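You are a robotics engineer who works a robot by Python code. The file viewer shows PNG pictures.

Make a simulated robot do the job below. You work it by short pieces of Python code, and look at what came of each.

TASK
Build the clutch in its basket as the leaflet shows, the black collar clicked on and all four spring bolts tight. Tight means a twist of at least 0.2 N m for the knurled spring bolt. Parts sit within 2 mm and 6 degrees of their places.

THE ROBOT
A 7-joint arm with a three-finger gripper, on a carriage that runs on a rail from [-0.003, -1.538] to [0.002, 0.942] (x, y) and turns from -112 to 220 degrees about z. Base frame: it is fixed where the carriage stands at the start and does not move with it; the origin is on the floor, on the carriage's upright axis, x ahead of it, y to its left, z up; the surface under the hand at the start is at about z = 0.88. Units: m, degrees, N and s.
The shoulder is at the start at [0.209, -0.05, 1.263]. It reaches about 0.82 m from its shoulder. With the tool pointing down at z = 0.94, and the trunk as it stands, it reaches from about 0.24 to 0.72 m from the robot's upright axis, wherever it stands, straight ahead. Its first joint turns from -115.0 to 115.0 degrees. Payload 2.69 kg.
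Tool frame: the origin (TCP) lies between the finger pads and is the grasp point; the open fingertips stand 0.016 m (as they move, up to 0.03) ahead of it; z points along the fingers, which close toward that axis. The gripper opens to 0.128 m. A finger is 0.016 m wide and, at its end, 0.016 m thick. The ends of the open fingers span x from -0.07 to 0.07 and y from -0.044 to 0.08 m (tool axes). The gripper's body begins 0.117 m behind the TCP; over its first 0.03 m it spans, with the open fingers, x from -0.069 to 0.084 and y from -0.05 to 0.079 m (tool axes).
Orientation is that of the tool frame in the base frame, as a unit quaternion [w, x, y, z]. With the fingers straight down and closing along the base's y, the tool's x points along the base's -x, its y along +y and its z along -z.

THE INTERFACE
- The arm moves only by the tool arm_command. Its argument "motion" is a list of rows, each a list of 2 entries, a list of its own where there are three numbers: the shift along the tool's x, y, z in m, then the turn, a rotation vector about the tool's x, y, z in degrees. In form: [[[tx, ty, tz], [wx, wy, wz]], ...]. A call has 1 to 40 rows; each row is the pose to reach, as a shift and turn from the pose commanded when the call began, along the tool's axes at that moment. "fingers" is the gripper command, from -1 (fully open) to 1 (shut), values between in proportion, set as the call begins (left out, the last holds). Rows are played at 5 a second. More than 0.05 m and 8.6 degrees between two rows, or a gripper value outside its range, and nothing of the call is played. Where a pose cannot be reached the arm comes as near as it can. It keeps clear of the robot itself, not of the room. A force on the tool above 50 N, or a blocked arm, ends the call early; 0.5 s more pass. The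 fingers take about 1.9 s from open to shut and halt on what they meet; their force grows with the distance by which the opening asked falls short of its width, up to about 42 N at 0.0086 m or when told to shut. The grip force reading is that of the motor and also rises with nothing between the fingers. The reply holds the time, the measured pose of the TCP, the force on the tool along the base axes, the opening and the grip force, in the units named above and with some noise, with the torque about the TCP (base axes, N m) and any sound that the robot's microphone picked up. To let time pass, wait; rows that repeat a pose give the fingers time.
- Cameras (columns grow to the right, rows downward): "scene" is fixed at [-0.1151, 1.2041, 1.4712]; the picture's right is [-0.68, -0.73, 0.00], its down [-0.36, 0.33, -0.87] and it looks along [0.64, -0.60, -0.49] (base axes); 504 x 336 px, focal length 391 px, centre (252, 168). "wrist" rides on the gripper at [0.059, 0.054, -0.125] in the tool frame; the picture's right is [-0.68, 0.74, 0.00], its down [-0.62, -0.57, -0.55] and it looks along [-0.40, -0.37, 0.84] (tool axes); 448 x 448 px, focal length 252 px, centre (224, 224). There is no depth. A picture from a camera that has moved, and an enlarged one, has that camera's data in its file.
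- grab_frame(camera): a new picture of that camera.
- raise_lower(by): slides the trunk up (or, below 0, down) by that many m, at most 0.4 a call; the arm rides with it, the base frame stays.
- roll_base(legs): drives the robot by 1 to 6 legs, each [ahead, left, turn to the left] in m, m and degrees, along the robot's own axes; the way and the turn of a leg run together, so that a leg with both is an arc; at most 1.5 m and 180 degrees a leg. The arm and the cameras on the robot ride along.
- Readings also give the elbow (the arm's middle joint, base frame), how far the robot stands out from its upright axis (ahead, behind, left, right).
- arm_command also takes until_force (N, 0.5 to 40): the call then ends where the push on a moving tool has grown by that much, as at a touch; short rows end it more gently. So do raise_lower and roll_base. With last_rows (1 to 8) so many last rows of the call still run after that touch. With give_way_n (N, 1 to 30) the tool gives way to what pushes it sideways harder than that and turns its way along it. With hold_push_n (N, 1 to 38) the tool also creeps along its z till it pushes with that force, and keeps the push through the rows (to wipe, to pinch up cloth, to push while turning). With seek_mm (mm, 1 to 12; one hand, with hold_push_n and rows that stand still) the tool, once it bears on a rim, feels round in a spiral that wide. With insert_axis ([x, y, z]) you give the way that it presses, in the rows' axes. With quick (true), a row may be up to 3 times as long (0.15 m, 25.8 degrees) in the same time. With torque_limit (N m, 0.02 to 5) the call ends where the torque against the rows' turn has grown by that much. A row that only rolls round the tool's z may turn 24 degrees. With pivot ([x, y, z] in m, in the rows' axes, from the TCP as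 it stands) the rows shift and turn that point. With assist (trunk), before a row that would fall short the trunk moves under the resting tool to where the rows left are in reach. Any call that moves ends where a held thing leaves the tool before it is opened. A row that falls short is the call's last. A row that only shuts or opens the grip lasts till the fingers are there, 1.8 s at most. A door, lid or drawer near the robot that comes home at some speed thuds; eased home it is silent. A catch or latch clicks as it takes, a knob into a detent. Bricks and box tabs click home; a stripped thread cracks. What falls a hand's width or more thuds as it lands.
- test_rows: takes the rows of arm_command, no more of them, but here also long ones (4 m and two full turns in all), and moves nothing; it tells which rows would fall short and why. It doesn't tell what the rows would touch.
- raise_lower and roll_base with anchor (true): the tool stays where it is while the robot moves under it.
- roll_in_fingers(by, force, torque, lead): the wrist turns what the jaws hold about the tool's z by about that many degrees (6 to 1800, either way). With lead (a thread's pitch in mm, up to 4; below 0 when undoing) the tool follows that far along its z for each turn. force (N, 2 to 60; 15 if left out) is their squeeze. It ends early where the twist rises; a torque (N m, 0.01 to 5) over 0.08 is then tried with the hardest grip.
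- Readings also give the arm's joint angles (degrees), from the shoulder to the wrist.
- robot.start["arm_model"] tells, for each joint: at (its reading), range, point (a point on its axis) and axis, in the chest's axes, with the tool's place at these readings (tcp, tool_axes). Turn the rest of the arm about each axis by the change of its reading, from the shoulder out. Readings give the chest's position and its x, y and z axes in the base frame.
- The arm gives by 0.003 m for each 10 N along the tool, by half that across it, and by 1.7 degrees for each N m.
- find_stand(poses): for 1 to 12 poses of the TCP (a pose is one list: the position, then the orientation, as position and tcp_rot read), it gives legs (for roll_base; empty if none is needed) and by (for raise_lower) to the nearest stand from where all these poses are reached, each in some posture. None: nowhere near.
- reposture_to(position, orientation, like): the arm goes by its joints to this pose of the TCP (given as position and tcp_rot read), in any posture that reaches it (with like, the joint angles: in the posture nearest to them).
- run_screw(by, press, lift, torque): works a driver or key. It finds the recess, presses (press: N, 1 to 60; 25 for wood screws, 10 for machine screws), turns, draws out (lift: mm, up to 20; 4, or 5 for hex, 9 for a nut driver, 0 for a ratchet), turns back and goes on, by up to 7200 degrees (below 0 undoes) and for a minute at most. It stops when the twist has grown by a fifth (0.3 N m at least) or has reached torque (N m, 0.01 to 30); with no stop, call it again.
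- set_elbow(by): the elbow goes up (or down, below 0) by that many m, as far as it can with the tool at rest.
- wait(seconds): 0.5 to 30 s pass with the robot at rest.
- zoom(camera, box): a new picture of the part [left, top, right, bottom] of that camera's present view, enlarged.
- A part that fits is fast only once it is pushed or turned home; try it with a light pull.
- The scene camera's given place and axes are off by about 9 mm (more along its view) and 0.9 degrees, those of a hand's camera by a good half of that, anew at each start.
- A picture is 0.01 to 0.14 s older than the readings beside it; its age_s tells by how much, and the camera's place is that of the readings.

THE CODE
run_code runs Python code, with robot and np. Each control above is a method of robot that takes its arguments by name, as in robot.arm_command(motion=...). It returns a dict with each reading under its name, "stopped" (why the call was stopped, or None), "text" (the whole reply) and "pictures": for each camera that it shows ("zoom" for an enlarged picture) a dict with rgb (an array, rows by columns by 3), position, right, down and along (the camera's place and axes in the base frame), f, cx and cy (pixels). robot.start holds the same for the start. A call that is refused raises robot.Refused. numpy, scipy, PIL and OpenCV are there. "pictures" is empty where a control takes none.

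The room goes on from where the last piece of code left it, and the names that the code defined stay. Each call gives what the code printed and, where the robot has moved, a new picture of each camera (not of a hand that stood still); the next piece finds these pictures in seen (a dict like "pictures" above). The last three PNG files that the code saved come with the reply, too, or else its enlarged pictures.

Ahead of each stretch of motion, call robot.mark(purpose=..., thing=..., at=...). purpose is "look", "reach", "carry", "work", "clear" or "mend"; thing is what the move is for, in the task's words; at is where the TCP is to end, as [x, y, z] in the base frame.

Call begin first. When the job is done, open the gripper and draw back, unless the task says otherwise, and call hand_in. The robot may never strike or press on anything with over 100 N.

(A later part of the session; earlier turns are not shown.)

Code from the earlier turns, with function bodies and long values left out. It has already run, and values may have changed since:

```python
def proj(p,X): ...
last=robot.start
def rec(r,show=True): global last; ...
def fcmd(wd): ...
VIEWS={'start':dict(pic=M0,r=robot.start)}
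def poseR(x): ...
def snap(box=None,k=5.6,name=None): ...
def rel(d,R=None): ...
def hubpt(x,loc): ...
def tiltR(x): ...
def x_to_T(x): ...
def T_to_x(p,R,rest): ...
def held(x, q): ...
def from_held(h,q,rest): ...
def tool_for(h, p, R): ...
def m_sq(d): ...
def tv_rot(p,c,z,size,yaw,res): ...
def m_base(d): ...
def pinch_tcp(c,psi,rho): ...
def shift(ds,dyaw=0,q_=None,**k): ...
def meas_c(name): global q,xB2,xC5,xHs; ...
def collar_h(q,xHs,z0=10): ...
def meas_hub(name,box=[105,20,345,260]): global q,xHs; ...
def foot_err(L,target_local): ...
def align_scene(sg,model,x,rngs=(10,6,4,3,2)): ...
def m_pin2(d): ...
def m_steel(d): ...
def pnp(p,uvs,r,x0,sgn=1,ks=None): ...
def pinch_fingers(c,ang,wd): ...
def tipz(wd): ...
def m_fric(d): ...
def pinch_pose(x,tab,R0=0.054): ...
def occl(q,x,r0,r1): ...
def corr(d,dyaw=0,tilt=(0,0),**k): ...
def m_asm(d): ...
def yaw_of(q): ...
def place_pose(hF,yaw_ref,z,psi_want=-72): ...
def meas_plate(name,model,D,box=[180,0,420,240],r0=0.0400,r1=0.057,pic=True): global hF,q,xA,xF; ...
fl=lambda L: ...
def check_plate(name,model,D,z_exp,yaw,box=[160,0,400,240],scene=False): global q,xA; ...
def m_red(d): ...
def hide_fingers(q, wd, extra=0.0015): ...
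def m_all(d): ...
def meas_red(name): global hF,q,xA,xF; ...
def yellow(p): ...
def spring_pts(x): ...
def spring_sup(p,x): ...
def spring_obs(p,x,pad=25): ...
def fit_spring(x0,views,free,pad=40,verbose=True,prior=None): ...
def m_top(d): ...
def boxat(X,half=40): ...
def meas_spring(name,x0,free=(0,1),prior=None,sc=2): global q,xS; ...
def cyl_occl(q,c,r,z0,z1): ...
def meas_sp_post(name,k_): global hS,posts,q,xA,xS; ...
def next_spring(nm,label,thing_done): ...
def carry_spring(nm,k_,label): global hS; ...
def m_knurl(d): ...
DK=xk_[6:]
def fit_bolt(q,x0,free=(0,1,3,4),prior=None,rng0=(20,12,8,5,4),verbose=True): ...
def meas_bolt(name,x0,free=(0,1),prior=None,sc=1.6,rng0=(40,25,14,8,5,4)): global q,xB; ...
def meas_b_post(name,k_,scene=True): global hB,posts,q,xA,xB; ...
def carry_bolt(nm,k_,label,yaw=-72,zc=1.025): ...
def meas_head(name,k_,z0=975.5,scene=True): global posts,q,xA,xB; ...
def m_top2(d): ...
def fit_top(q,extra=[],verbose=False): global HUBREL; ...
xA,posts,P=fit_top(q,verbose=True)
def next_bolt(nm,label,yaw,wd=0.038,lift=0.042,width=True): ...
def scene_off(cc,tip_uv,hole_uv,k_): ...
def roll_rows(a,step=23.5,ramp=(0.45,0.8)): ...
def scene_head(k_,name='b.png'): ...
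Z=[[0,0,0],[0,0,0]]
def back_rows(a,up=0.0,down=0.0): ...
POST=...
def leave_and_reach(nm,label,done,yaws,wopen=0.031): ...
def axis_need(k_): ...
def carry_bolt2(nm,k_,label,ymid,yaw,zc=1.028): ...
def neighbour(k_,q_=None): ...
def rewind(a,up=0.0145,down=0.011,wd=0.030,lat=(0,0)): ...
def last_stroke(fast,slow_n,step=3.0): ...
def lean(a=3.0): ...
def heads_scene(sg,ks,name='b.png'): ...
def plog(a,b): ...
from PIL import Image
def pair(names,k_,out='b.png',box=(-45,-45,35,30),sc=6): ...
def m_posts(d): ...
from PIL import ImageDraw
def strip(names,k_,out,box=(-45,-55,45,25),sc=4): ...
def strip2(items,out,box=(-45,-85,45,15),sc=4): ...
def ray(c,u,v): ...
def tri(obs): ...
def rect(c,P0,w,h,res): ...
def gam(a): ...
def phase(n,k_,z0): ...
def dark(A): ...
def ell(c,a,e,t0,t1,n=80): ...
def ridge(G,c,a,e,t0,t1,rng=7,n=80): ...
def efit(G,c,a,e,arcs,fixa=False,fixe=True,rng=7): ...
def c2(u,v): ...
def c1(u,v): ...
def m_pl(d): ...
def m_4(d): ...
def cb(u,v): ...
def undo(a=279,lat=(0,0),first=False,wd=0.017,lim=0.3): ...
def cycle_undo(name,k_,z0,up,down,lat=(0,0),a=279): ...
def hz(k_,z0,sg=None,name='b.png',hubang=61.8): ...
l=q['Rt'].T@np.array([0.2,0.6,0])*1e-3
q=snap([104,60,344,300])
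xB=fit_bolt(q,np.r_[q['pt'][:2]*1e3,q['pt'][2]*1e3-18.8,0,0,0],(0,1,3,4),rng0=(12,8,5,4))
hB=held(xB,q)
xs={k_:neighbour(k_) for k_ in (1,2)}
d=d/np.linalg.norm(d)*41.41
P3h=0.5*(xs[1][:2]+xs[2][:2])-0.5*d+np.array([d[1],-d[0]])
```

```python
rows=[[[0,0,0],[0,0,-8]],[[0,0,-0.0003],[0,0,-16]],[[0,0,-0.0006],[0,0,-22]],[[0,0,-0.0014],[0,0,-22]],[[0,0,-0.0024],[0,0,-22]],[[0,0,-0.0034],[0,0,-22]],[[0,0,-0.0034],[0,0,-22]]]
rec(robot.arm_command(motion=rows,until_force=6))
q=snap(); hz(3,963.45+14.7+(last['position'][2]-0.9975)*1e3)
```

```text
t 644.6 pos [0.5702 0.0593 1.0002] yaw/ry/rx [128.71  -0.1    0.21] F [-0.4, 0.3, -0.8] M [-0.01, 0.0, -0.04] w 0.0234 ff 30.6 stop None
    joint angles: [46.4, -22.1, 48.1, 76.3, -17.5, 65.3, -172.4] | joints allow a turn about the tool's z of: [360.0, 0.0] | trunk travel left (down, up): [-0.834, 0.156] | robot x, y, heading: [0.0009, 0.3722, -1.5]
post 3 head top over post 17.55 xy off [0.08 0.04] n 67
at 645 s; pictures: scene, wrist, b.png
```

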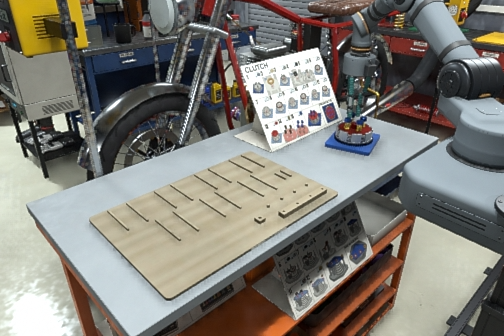

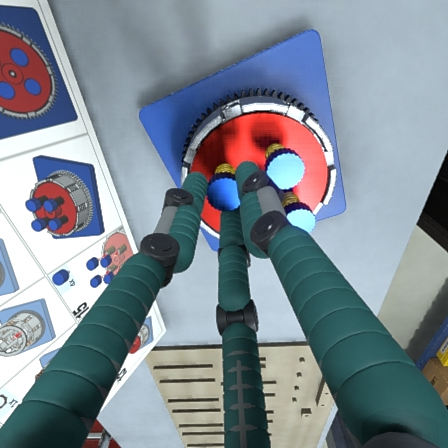

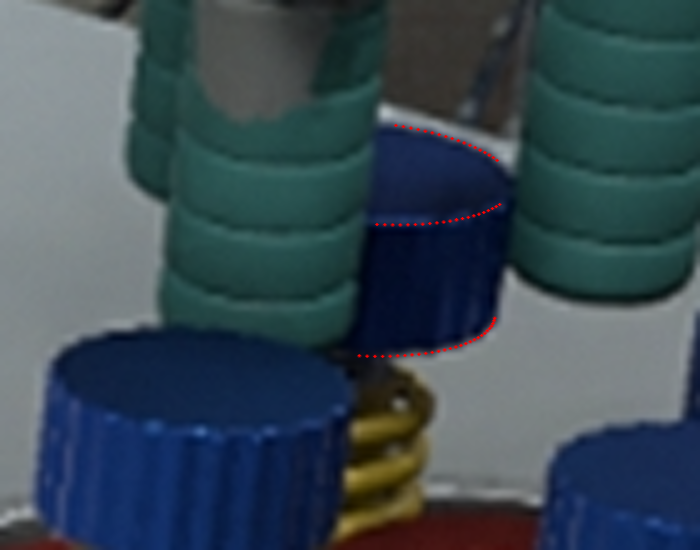

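```python
l=q['Rt'].T@np.array([0.88,-0.48,0])*1.7e-3
rows=[[[0.55*l[0],0.55*l[1],0],[0,0,0]],[[l[0],l[1],0],[0,0,0]]]+[[[l[0],l[1],z*1e-3],[0,0,0]] for z in (0.5,1.0,1.5,2.0,2.4,2.7,2.7,2.7)]
rec(robot.arm_command(motion=rows))
q=snap(); hz(3,963.45+17.55+(last['position'][2]-1.0002)*1e3)
```

```text
t 646.7 pos [0.57   0.0598 0.9975] yaw/ry/rx [128.66   0.11   0.31] F [-2.2, 1.9, -1.5] M [0.08, 0.06, -0.01] w 0.0234 ff 30.2 stop None
    mean force: [-2.19, 0.52, -0.34] | joint angles: [46.3, -21.9, 48.6, 75.9, -17.5, 65.4, -172.5] | joints allow a turn about the tool's z of: [360.0, 0.0] | trunk travel left (down, up): [-0.834, 0.156] | robot x, y, heading: [0.0009, 0.3722, -1.5]
post 3 head top over post 15.17 xy off [0.47 0.27] n 63
at 647 s; pictures: scene, wrist, b.png
```

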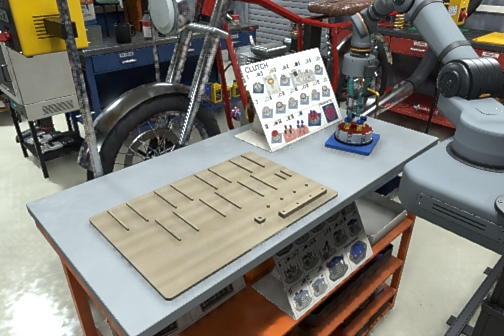

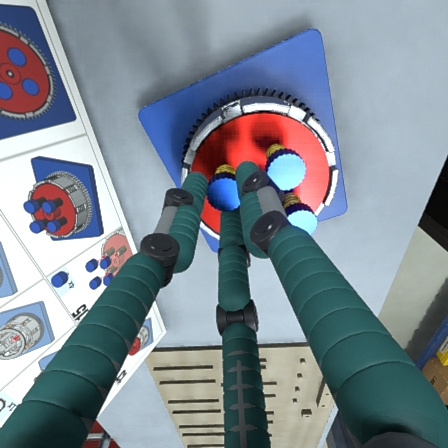

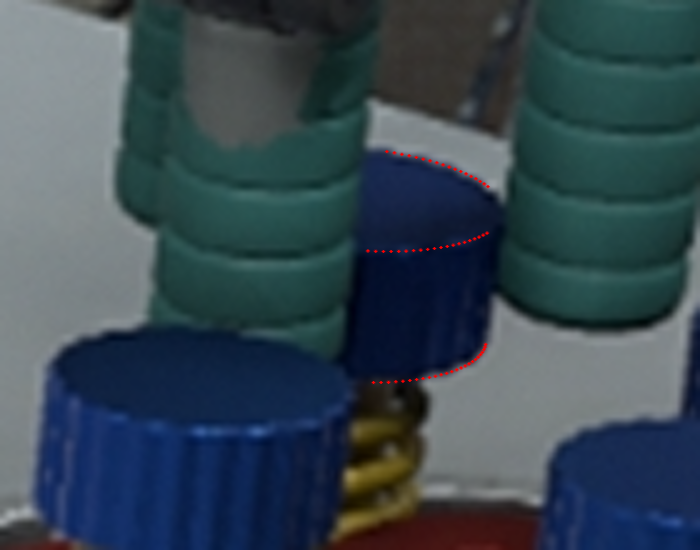

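```python
l=-q['Rt'].T@np.array([0.88,-0.48,0])*1.2e-3
rows=[[[l[0],l[1],-0.0012],[0,0,0]]]*2+[[[l[0],l[1],-0.0012+a/360*1e-3],[0,0,a]] for a in (10,26,44,60,60)]
rec(robot.arm_command(motion=rows))
q=snap(); h=hz(3,963.45+15.2+(last['position'][2]-0.9975)*1e3)
```

```text
t 648.4 pos [0.57   0.0594 0.9992] yaw/ry/rx [68.65  0.    0.41] F [-1.6, 2.6, 0.0] M [0.07, 0.08, 0.03] w 0.0234 ff 29.5 stop None
    joint angles: [40.9, -14.6, 47.6, 77.9, -16.9, 64.2, -114.2] | joints allow a turn about the tool's z of: [300.0, -60.0] | trunk travel left (down, up): [-0.834, 0.156] | robot x, y, heading: [0.0009, 0.3722, -1.5]
post 3 head top over post 15.97 xy off [0.21 0.13] n 49
at 648 s; pictures: scene, wrist, b.png
```

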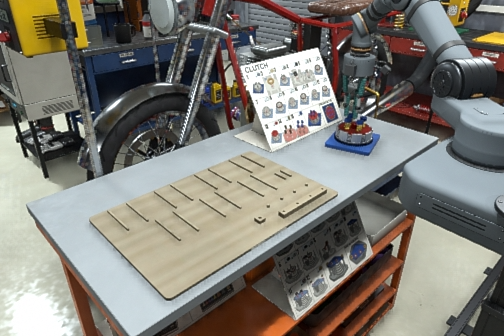

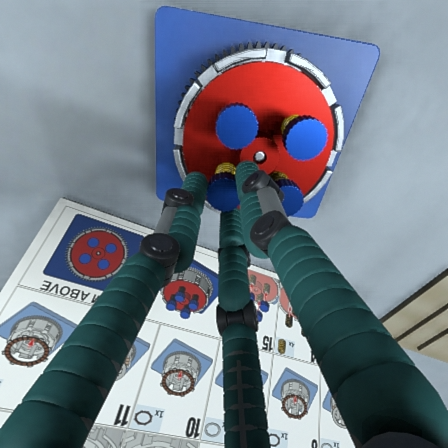

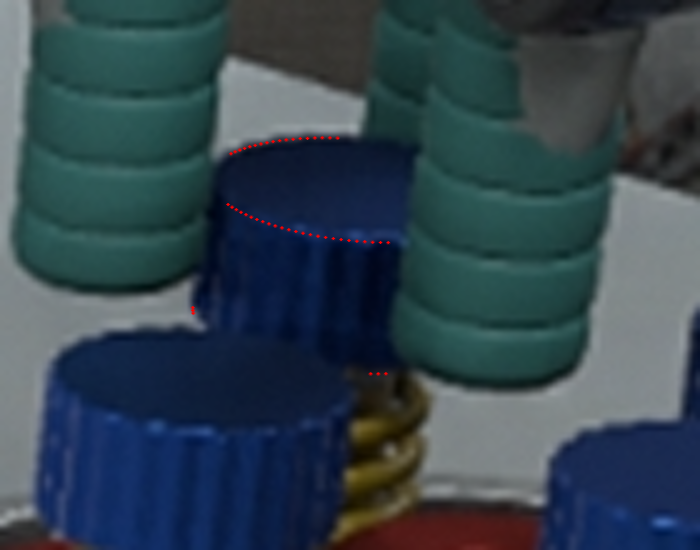

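```python
l=q['Rt'].T@np.array([-0.35,0.55,0])*1e-3
rows=[[[l[0],l[1],-z*1e-3],[0,0,-a]] for z,a in ((1.2,0),(2.6,0),(4.2,0),(6.5,8),(8.5,16),(10,24),(10,32),(10,38),(10,38))]
rec(robot.arm_command(motion=rows,until_force=6))
q=snap(); h=hz(3,963.45+16.0+(last['position'][2]-0.9992)*1e3)
```

```text
t 650.6 pos [0.571  0.0603 1.008 ] yaw/ry/rx [106.99   0.05   0.32] F [0.8, -0.2, -0.7] M [0.0, -0.01, 0.01] w 0.0234 ff 30.2 stop None
    joint angles: [43.8, -18.7, 46.9, 76.4, -17.9, 66.7, -151.9] | joints allow a turn about the tool's z of: [340.0, -20.0] | trunk travel left (down, up): [-0.834, 0.156] | robot x, y, heading: [0.0009, 0.3722, -1.5]
post 3 head top over post 26.01 xy off [0.18 0.1 ] n 79
at 651 s; pictures: scene, wrist, b.png
```

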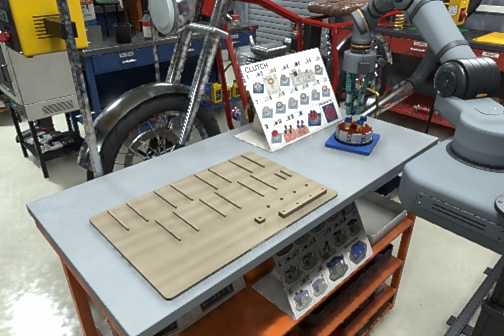

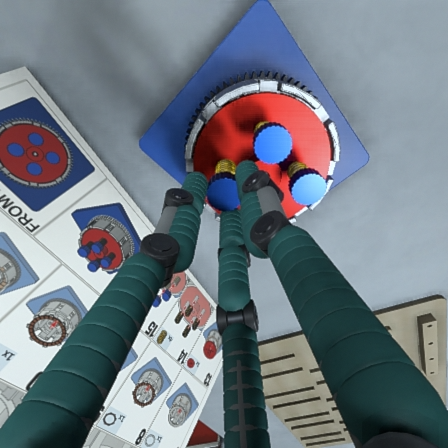

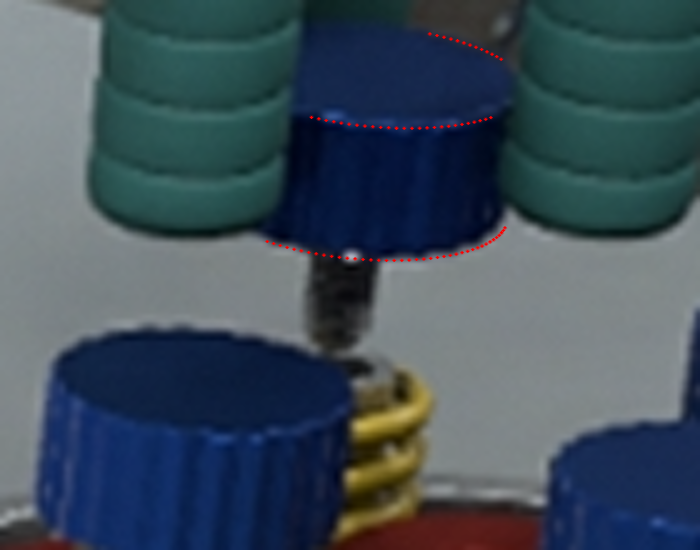

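```python
rec(robot.arm_command(motion=[[[0,0,-0.002],[0,0,0]],[[0,0,-0.004],[0,0,0]],[[0,0,-0.004],[0,0,0]]]))
def centre(name,k_,ks):
    global q,xB,hB
    q=snap([104,60,344,300]); q['vis']=hide_fingers(q,last['width'],0.0005)
    xB=fit_bolt(q,from_held(hB,q,DK),(0,1,3,4),rng0=(12,8,5,4),verbose=False); del q['vis']; hB=held(xB,q)
    meas_b_post(name,k_); axis_need(k_)
    xs={j:neighbour(j) for j in ks}
    off=np.mean([xs[j][:2]-posts[j][:2] for j in ks],axis=0)
    a_,b_=ks; d=xs[b_][:2]-xs[a_][:2]; d0=posts[b_][:2]-posts[a_][:2]; rot=np.arctan2(d0[0]*d[1]-d0[1]*d[0],d0@d)
    m0=0.5*(posts[a_][:2]+posts[b_][:2]); Rm=np.array([[np.cos(rot),-np.sin(rot)],[np.sin(rot),np.cos(rot)]])
    Ph=m0+off+Rm@(posts[k_][:2]-m0); Pb=(xB[:3]+poseR(xB)@[0,0,-23.3])
    print('hub turn',np.degrees(rot).round(2),'post (from heads) - tip',(Ph-Pb[:2]).round(2),'- head centre',(Ph-xB[:2]).round(2))
centre('m3h',3,(1,2))
```

```text
t 651.3 pos [0.5713 0.06   1.013 ] yaw/ry/rx [106.99   0.05   0.32] F [-0.5, 0.0, 0.1] M [0.01, -0.04, 0.06] w 0.0234 ff 30.1 stop None
    joint angles: [43.7, -18.6, 46.4, 76.2, -18.2, 67.5, -152.2] | joints allow a turn about the tool's z of: [340.0, -20.0] | trunk travel left (down, up): [-0.834, 0.156] | robot x, y, heading: [0.0009, 0.3722, -1.5]
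bolt [570.96  59.46 994.74   0.25  -1.21   1.  ] inl 83 / 106
post points seen 0
hub [544.8   73.84 916.56   0.14  -0.02 -70.88  -2.88   0.    -0.  ] post - bolt tip [-0.98  0.07 -8.37] tip in tool [ 0.75 -0.23 41.39]
post - tool axis [-0.54 -0.63] TCP over post 49.8
bolt on post 1 top - post [-0.24  0.27 11.83] knurl - hub 10.97
bolt on post 2 top - post [0.26 0.34 9.73] knurl - hub 9.37
hub turn 0.69 post (from heads) - tip [-0.89  0.92] - head centre [-0.4   1.02]
at 651 s; pictures: scene, wrist, a.png, b.png
```

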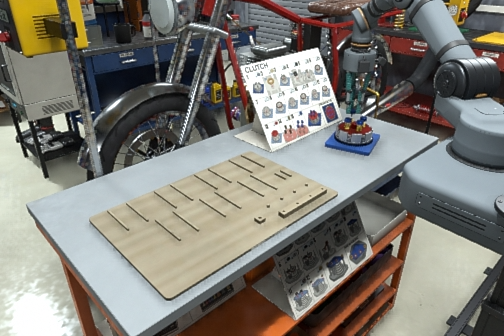

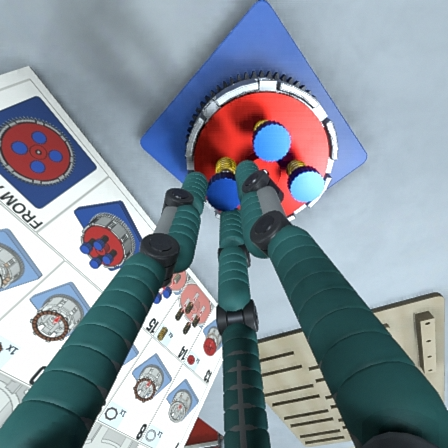

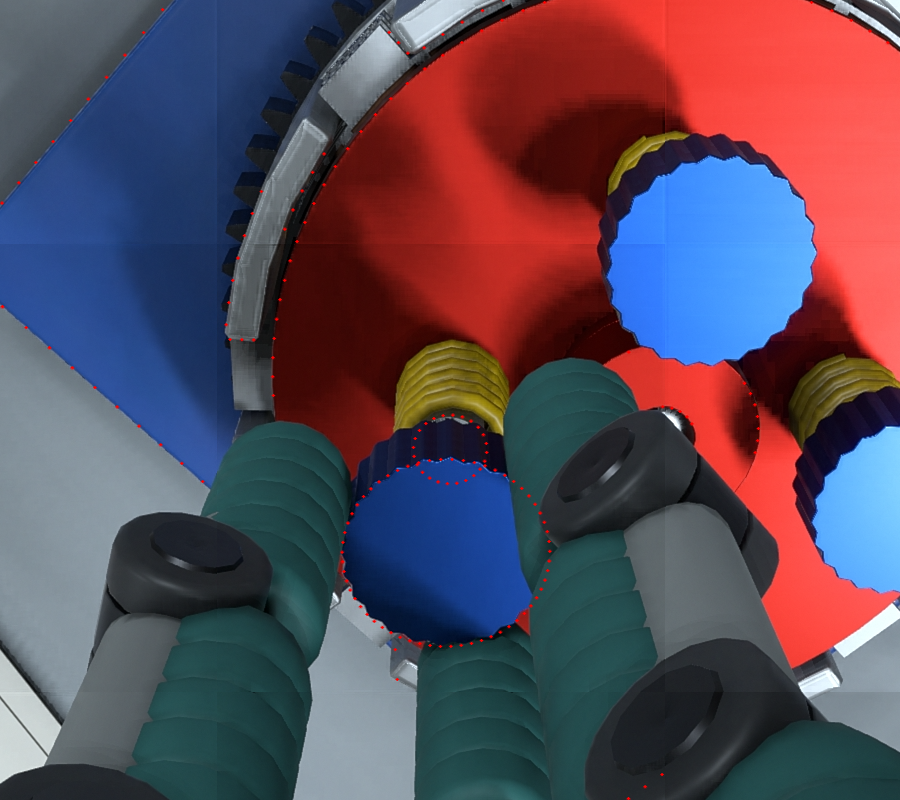

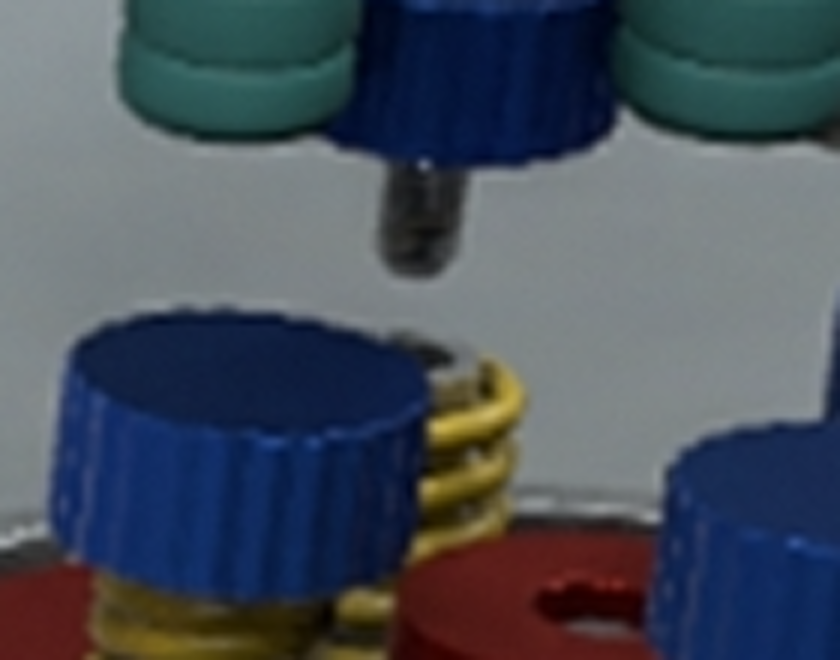

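```python
h0=hz(3,994.5,name=None)
l=q['Rt'].T@np.array([-0.35,-0.25,0])*1e-3; dn=q['Rt'].T@np.array([0,0,-1e-3])
zs=[1.8,3.6,4.6,5.3,6.0,6.7,7.4,8.1,9.0,10.4,12,13.4,14.4,15.1,15.7,16.3,16.9,17.5,18.0]
rec(robot.arm_command(motion=[[(l+dn*z).tolist(),[0,0,0]] for z in zs],until_force=4))
q=snap(); h=hz(3,963.45+h0+(last['position'][2]-1.013)*1e3)
```

```text
post 3 head top over post 30.3 xy off [0.24 0.13] n 94
t 655.3 pos [0.5696 0.0592 0.9973] yaw/ry/rx [106.99   0.37   0.27] F [-0.5, 1.0, 2.2] M [0.01, 0.12, -0.03] w 0.0234 ff 30.1 stop None
    joint angles: [43.8, -18.6, 48.3, 76.7, -17.4, 64.9, -151.3] | joints allow a turn about the tool's z of: [340.0, -20.0] | trunk travel left (down, up): [-0.834, 0.156] | robot x, y, heading: [0.0009, 0.3722, -1.5]
post 3 head top over post 14.31 xy off [0.2  0.11] n 66
at 655 s; pictures: scene, wrist, b.png
```

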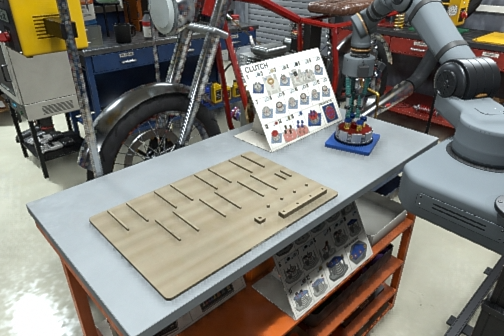

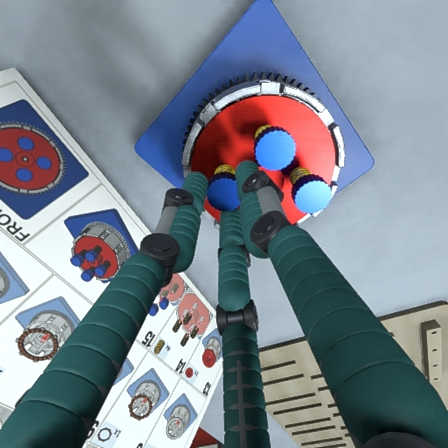

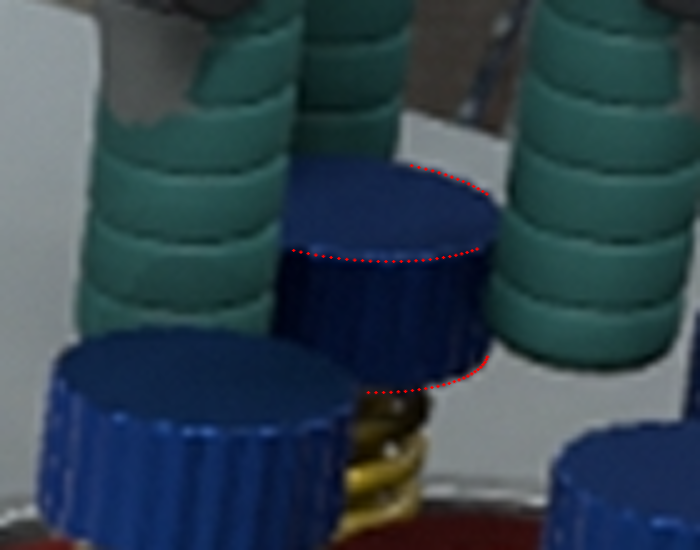

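```python
def rel_phase(k_,ks):
    ph=[(xB[5]-neighbour(j)[5])%15 for j in ks]; print('knurl of',k_,'against',ks,np.round(ph,2)); return ph
meas_head('m3i',3,977.8,scene=False); ph0=rel_phase(3,(1,2))
robot.mark(purpose='mend',thing='spring bolt 2, screw home again',at=(q['pt']-[0,0,0.003]).tolist())
rec(robot.arm_command(motion=roll_rows(305),hold_push_n=3.5,torque_limit=0.17))
meas_head('m3j',3,977.0,scene=False); hz(3,977.0)
```

```text
post points seen 0
bolt [570.02  59.6  977.6    0.11  -0.62   0.73] inl 82 / 110
hub [544.07  73.67 916.27   0.15   0.11 -70.72  -2.88   0.    -0.  ] head top - post top [ 0.16  0.07 14.18] head top - TCP [  0.03  -0.3  -19.46]
bolt on post 1 top - post [-0.26  0.44 11.64] knurl - hub 10.74
bolt on post 2 top - post [0.14 0.3  9.84] knurl - hub 9.18
knurl of 3 against (1, 2) [3.6  5.16]
t 658.9 pos [0.5697 0.0594 0.9964] yaw/ry/rx [161.81  -0.13   0.1 ] F [0.9, 1.6, 3.2] M [0.01, 0.05, 0.03] w 0.0234 ff 29.7 stop None
    joint angles: [7.0, 30.7, 50.1, 73.1, -18.2, 66.8, 140.7] | joints allow a turn about the tool's z of: [40.0, -320.0] | trunk travel left (down, up): [-0.834, 0.156] | robot x, y, heading: [0.0009, 0.3722, -1.5]
post points seen 0
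bolt [569.97  59.64 976.93  -0.2   -0.94  10.89] inl 99 / 109
hub [544.62  74.38 916.77   0.62   0.07 -71.34  -2.88   0.    -0.  ] head top - post top [-0.26  0.07 13.11] head top - TCP [  0.28   0.18 -19.88]
post 3 head top over post 13.28 xy off [0.03 0.02] n 21
at 659 s; pictures: scene, wrist, a.png, b.png
```

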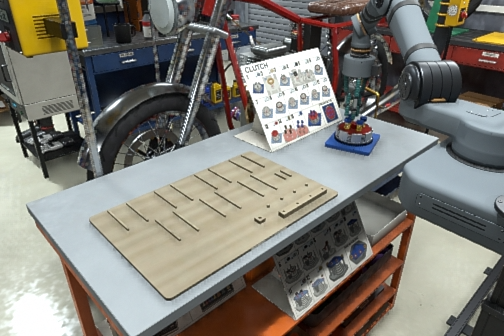

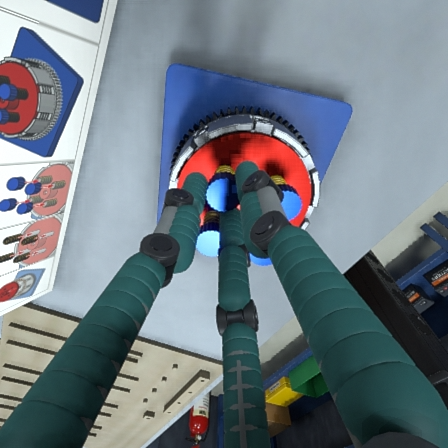

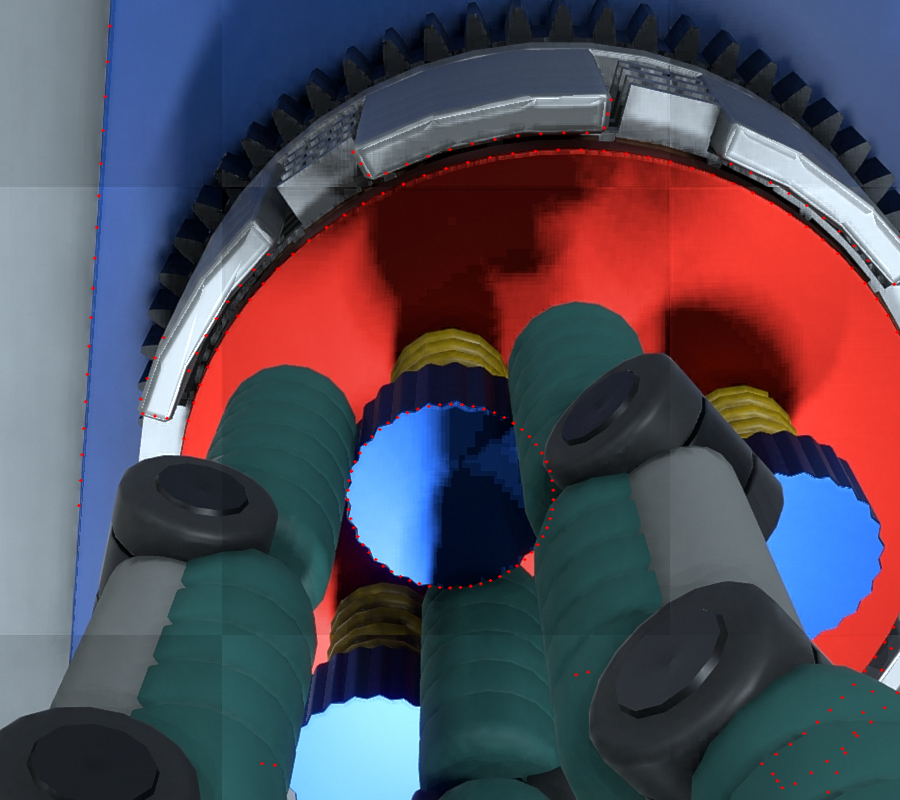

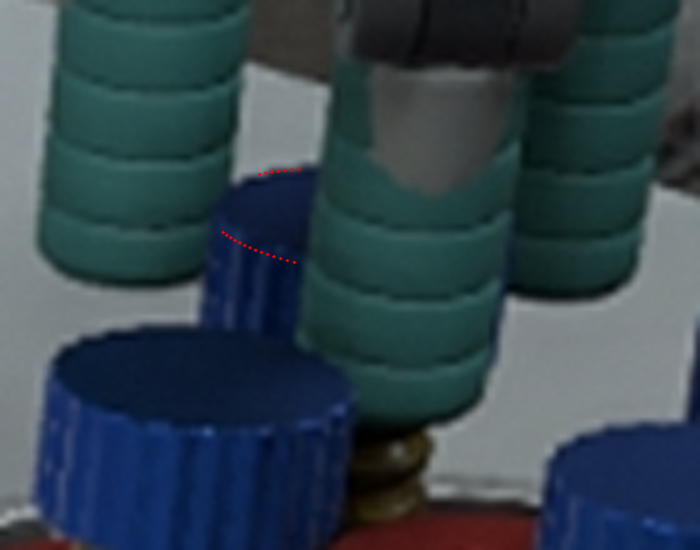

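```python
def cycle_in(name,k_,z0,a=279,want=18.0,turn=True):
    gap=q['pt'][2]*1e3-29.3; up=max(0.012,(980.3-gap)*1e-3)
    d=(q['pt'][2]*1e3-z0-want)*1e-3
    rewind(a,up=up,down=up+d,lat=0.4*(xB[:2]-q['pt'][:2]*1e3))
    if last['stopped'] is not None: return False
    meas_head(name,k_,z0,scene=False)
    e=xB[:2]-q['pt'][:2]*1e3
    if np.linalg.norm(e)>2.2 or abs(last['contact_force'][2])>3: print('off',e); return False
    if not turn: return True
    l=q['Rt'].T@np.array([0.55*e[0],0.55*e[1],0])*1e-3
    rows=[[l.tolist(),[0,0,0]]]+[[l.tolist(),r_[1]] for r_ in roll_rows(a)]
    rec(robot.arm_command(motion=rows,fingers=fcmd(0.017),hold_push_n=3,torque_limit=0.18))
    meas_head(name+'t',k_,z0-0.8,scene=False)
    return last['stopped'] is None
ok=cycle_in('m3k',3,977.0)
if ok: ok=cycle_in('m3l',3,976.2)
hz(3,975.4)
```

```text
t 663.5 pos [0.5706 0.0584 0.9932] yaw/ry/rx [80.76 -0.16 -0.01] F [0.4, -0.7, 0.3] M [0.0, 0.0, 0.02] w 0.0295 ff 0.0 stop None
    joint angles: [39.9, -13.4, 47.9, 78.8, -16.7, 62.3, -125.7] | joints allow a turn about the tool's z of: [320.0, -50.0] | trunk travel left (down, up): [-0.834, 0.156] | robot x, y, heading: [0.0009, 0.3722, -1.5]
post points seen 0
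bolt [569.63  58.52 976.97  -0.08  -0.32  10.54] inl 145 / 174
hub [543.89  72.99 916.48   0.16  -0.05 -71.09  -2.88   0.    -0.  ] head top - post top [ 0.17 -0.15 13.26] head top - TCP [ -1.53   0.85 -15.59]
t 667.5 pos [0.5703 0.0596 0.9929] yaw/ry/rx [161.7    0.08   0.24] F [0.0, 1.6, 2.6] M [0.03, 0.05, 0.02] w 0.0248 ff 31.6 stop None
    joint angles: [5.6, 32.5, 51.3, 71.6, -18.2, 67.4, 140.0] | joints allow a turn about the tool's z of: [40.0, -320.0] | trunk travel left (down, up): [-0.834, 0.156] | robot x, y, heading: [0.0009, 0.3722, -1.5]
post points seen 0
bolt [570.11  59.66 975.61  -0.24  -0.7    2.19] inl 101 / 108
hub [544.77  73.95 916.4    0.03  -0.03 -71.25  -2.88   0.    -0.  ] head top - post top [-0.21 -0.01 11.96] head top - TCP [  0.1    0.29 -16.99]
t 671.7 pos [0.5717 0.0603 0.9913] yaw/ry/rx [80.92 -0.09  0.07] F [0.7, -0.1, -1.0] M [-0.01, 0.01, 0.0] w 0.0298 ff 0.1 stop None
    joint angles: [38.8, -12.1, 47.7, 79.3, -16.6, 61.9, -125.8] | joints allow a turn about the tool's z of: [320.0, -50.0] | trunk travel left (down, up): [-0.834, 0.156] | robot x, y, heading: [0.0009, 0.3722, -1.5]
post points seen 0
bolt [570.24  58.66 975.05  -0.23  -0.4    2.16] inl 154 / 188
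hub [544.47  73.04 915.34   0.14  -0.04 -70.97  -2.88   0.    -0.  ] head top - post top [ 0.16 -0.14 12.48] head top - TCP [ -1.56  -0.83 -15.91]
t 675.1 pos [0.5704 0.0592 0.9897] yaw/ry/rx [161.7    0.21   0.15] F [-1.3, 0.8, 3.0] M [-0.05, 0.01, 0.01] w 0.0248 ff 31.1 stop None
    joint angles: [4.5, 33.9, 51.7, 71.2, -18.4, 67.3, 140.0] | joints allow a turn about the tool's z of: [40.0, -320.0] | trunk travel left (down, up): [-0.834, 0.156] | robot x, y, heading: [0.0009, 0.3722, -1.5]
post points seen 0
bolt [570.32  58.8  973.29  -0.02  -0.6    8.68] inl 107 / 119
hub [544.83  73.04 915.1    0.03   0.06 -71.23  -2.88   0.    -0.  ] head top - post top [-0.14  0.03 10.98] head top - TCP [  0.31   0.07 -16.4 ]
post 3 head top over post 11.79 xy off [0.03 0.02] n 35
at 675 s; pictures: scene, wrist, a.png, b.png
```

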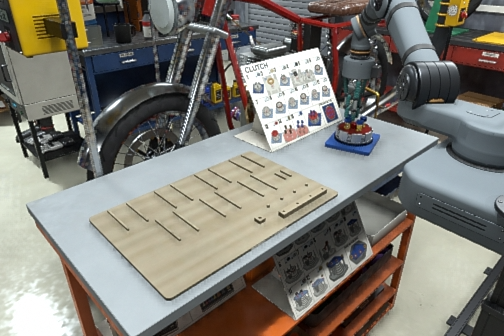

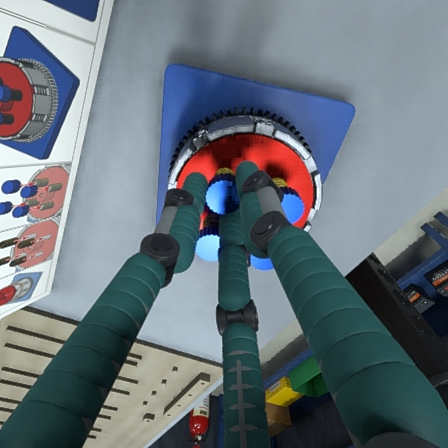

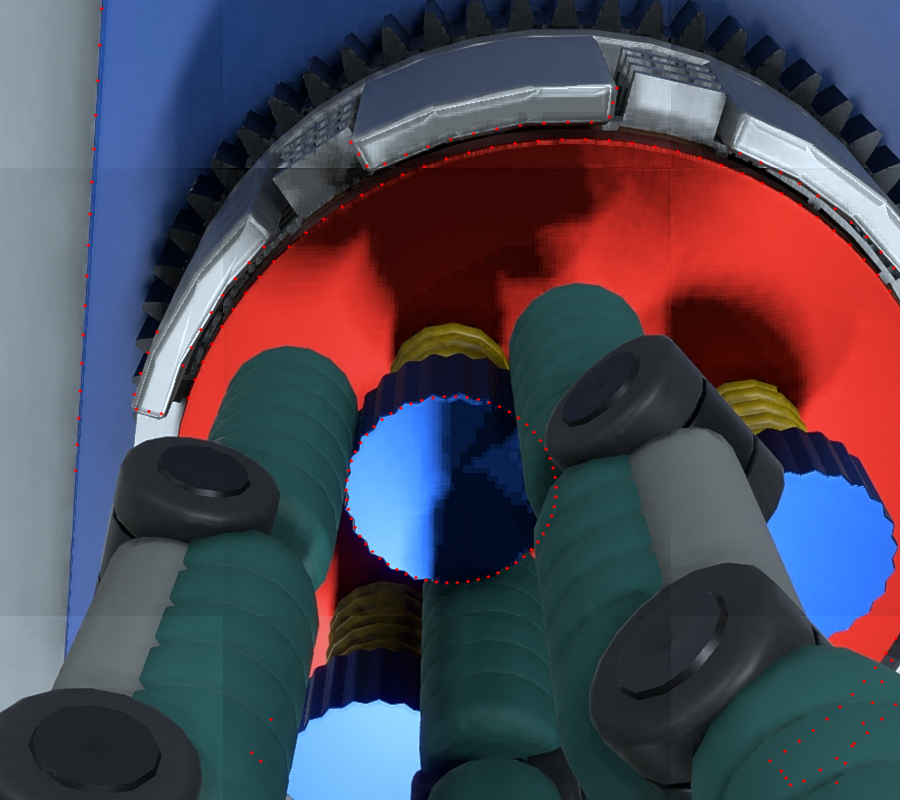

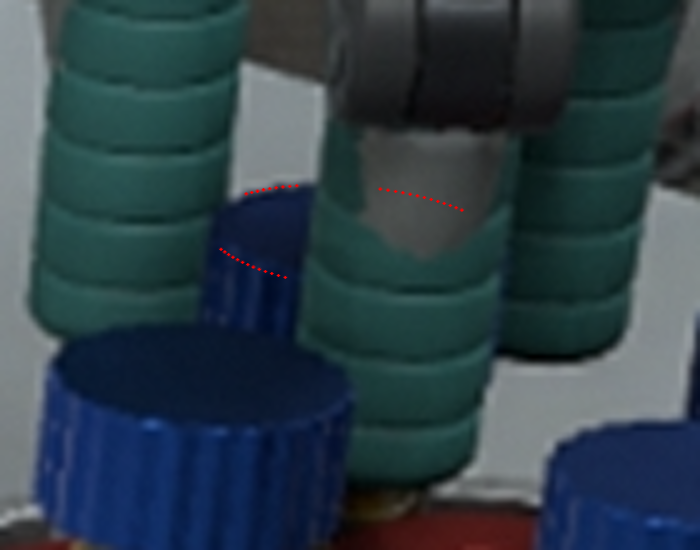

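```python
ok=cycle_in('m3m',3,973.6,want=18.3,turn=False)
if ok:
    e=xB[:2]-q['pt'][:2]*1e3; l=q['Rt'].T@np.array([0.55*e[0],0.55*e[1],0])*1e-3
    angs=[r_[1][2] for r_ in roll_rows(186)]+[186+3*(i+1) for i in range(22)]
    rows=[[l.tolist(),[0,0,0]]]+[[[l[0],l[1],a/360*1e-3],[0,0,a]] for a in angs]
    rec(robot.arm_command(motion=rows,fingers=fcmd(0.012),torque_limit=0.33))
    meas_head('m3n',3,974.5,scene=False); hz(3,974.8)
```

```text
t 679.3 pos [0.5701 0.0586 0.9909] yaw/ry/rx [80.99 -0.03  0.32] F [0.4, -0.2, 0.5] M [0.03, -0.02, 0.0] w 0.0296 ff 0.0 stop None
    joint angles: [38.4, -11.4, 48.0, 78.9, -16.6, 62.4, -126.5] | joints allow a turn about the tool's z of: [320.0, -50.0] | trunk travel left (down, up): [-0.834, 0.156] | robot x, y, heading: [0.0009, 0.3722, -1.5]
post points seen 0
bolt [569.14  59.06 975.05   0.09  -0.24   8.69] inl 149 / 178
hub [543.31  73.47 916.16   0.23   0.01 -71.02  -2.88   0.    -0.  ] head top - post top [ 0.19 -0.07 11.71] head top - TCP [ -1.17   0.14 -15.79]
t 689.1 pos [0.5703 0.0602 0.9915] yaw/ry/rx [-170.71   -0.1     0.12] F [-1.5, -1.9, 0.0] M [0.04, 0.05, 0.25] w 0.0243 ff 42.5 stop None
    joint angles: [7.1, 30.5, 50.5, 73.7, -17.7, 65.4, 113.7] | joints allow a turn about the tool's z of: [70.0, -300.0] | trunk travel left (down, up): [-0.834, 0.156] | robot x, y, heading: [0.0009, 0.3722, -1.5]
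post points seen 0
bolt [571.22  60.29 974.43  -0.2   -0.71   1.63] inl 114 / 121
hub [545.97  75.   916.22   0.34   0.18 -71.25  -2.88   0.    -0.  ] head top - post top [-0.48 -0.18 11.14] head top - TCP [  0.14   0.38 -16.63]
post 3 head top over post 11.23 xy off [-0.1  -0.06] n 42
at 689 s; pictures: scene, wrist, a.png, b.png
```

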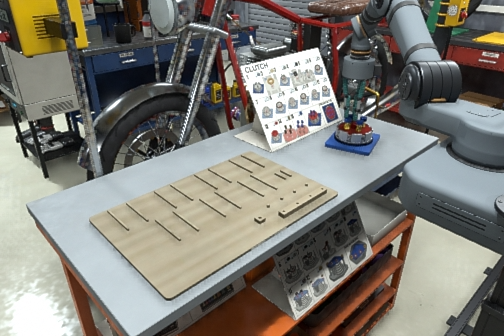

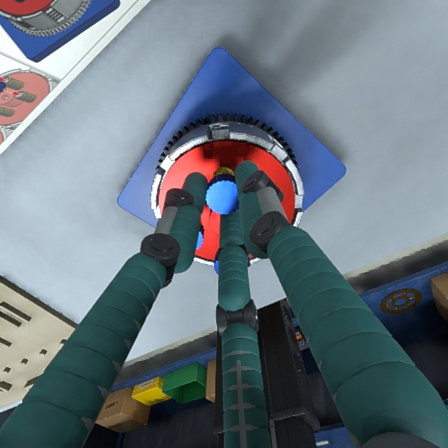

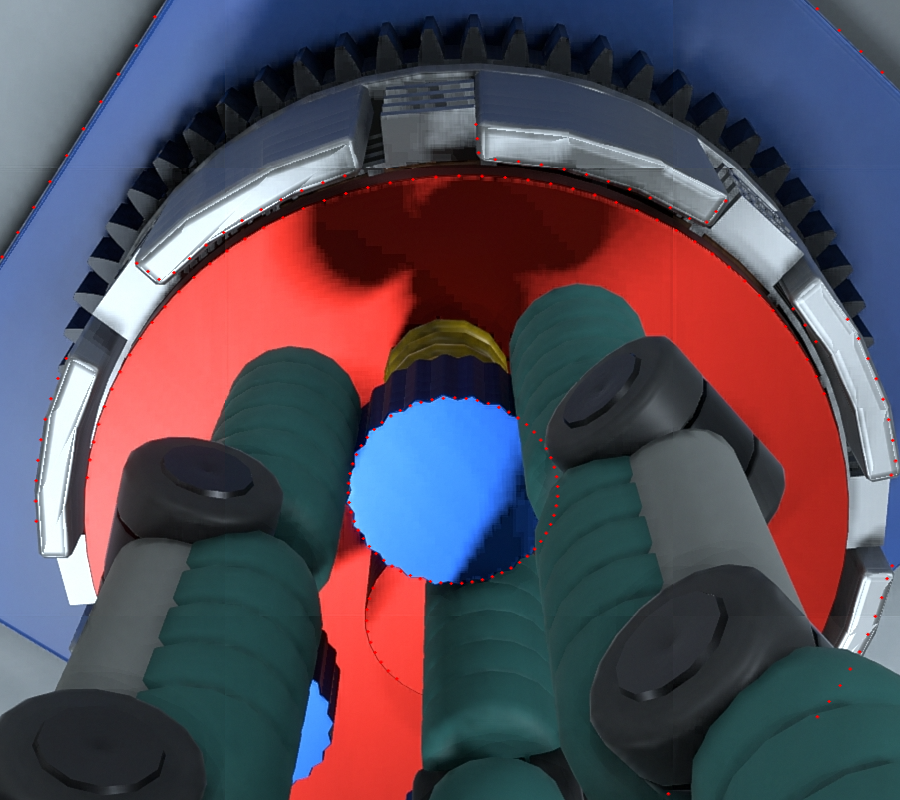

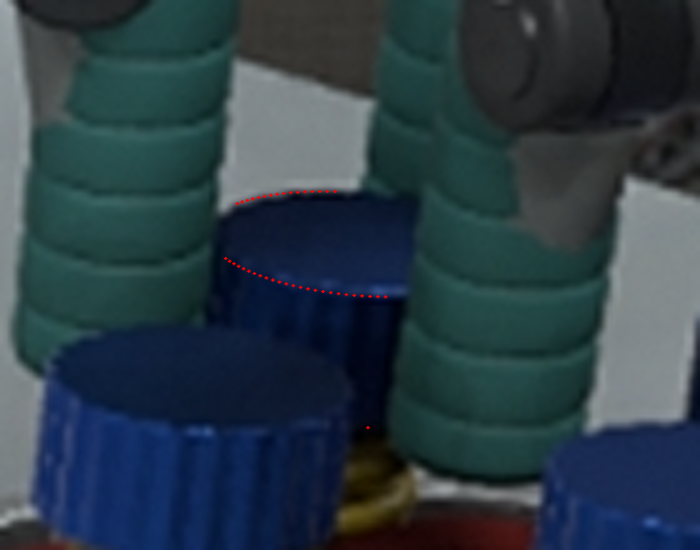

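```python
rec(robot.arm_command(motion=[[[0,0,0],[0,0,2.0*(i+1)]] for i in range(13)],torque_limit=0.2))
meas_head('m3o',3,974.5,scene=False); hz(3,974.8)
```

```text
t 690.6 pos [0.5706 0.0604 0.9915] yaw/ry/rx [-178.28    0.12    0.23] F [-1.6, -0.1, -0.4] M [0.03, -0.01, -0.01] w 0.0243 ff 41.6 stop stopped in row 5: the torque grew by the amount asked; the commanded pose is now the measured one
    joint angles: [6.5, 31.3, 51.0, 72.6, -17.9, 66.4, 120.7] | joints allow a turn about the tool's z of: [60.0, -300.0] | trunk travel left (down, up): [-0.834, 0.156] | robot x, y, heading: [0.0009, 0.3722, -1.5] | stopped in row 5: the torque grew by the amount asked; the commanded pose is now the measured one
post points seen 0
bolt [570.3   60.18 974.43  -0.25  -0.69  -0.69] inl 113 / 124
hub [544.75  74.56 916.05   0.42   0.18 -71.2   -2.88   0.    -0.  ] head top - post top [-0.18  0.2  11.33] head top - TCP [  0.09   0.39 -16.5 ]
post 3 head top over post 11.21 xy off [0.03 0.02] n 43
at 691 s; pictures: scene, wrist, a.png, b.png
```

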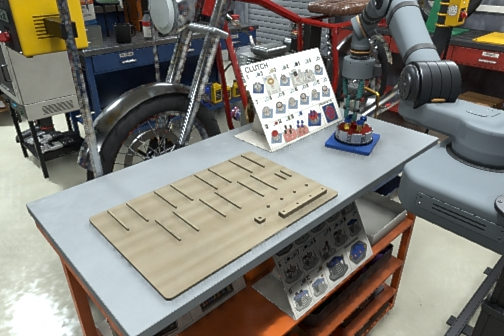

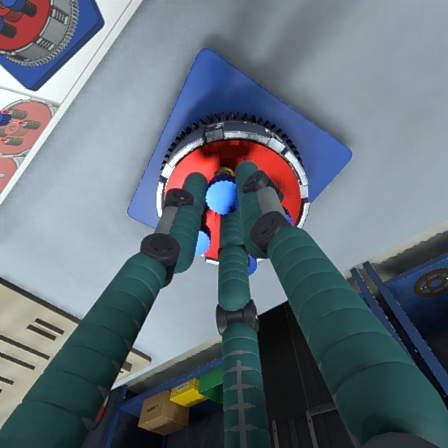

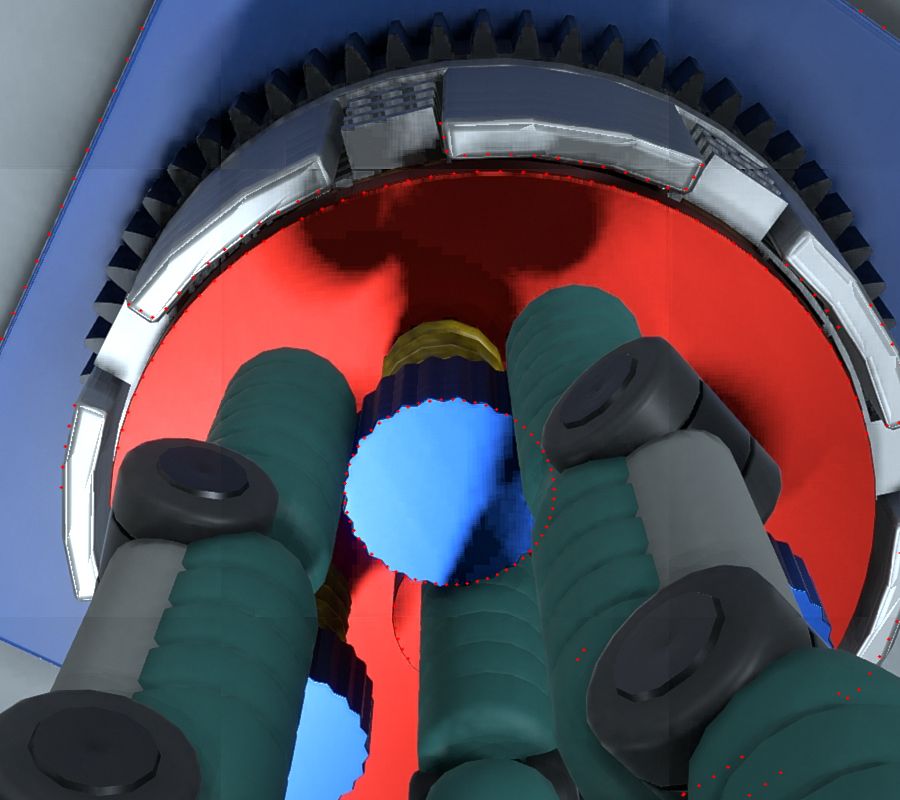

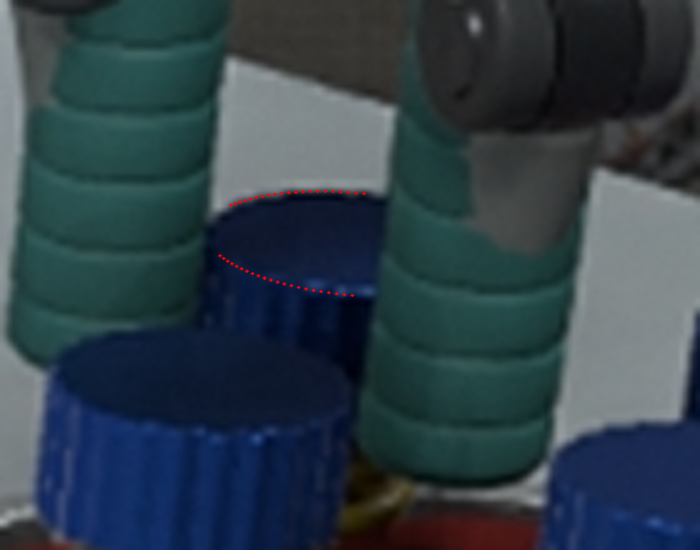

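```python
ims=[]
for n in ('sDe','sDd','bad','bbd'):
    v=VIEWS[n]; c=proj(v,np.array([[0.5442,0.0748,0.955]]))[0]; s=v['f']/((np.array([0.5442,0.0748,0.955])-v['position'])@np.array(v['along']))*0.048
    im=Image.fromarray(np.asarray(v['rgb']).astype(np.uint8)).transform((700,700),Image.EXTENT,[c[0]-s,c[1]-s,c[0]+s,c[1]+s],Image.BICUBIC); dr=ImageDraw.Draw(im)
    for k_ in range(4):
        u=(proj(v,POST[k_][None]*1e-3)[0]-[c[0]-s,c[1]-s])*350/s; dr.text((u[0]-3,u[1]-5),str(k_),fill=(0,255,0))
    dr.text((3,3),n,fill=(255,255,255)); ims.append(np.asarray(im))
Image.fromarray(np.vstack([np.hstack(ims[:2]),np.hstack(ims[2:])])).save('a.png')
ims=[]
for n,k_ in (('bads',0),('bads',1),('bbds',2),('bads',3)):
    sg=VIEWS[n]; a_=np.radians(63.5+90*k_); c=proj(sg,np.r_[544.3+29.28*np.cos(a_),74.8+29.28*np.sin(a_),963.45][None]*1e-3)[0]
    im=Image.fromarray(np.asarray(sg['rgb']).astype(np.uint8)).transform((360,540),Image.EXTENT,[c[0]-32,c[1]-20,c[0]+28,c[1]+70],Image.BICUBIC)
    a=gam(np.asarray(im).astype(float)); a[::30,::5]=[0,255,0]; ims.append(a)
Image.fromarray(np.hstack(ims)).save('b.png')
```

```text
at 691 s; pictures: a.png, b.png
```

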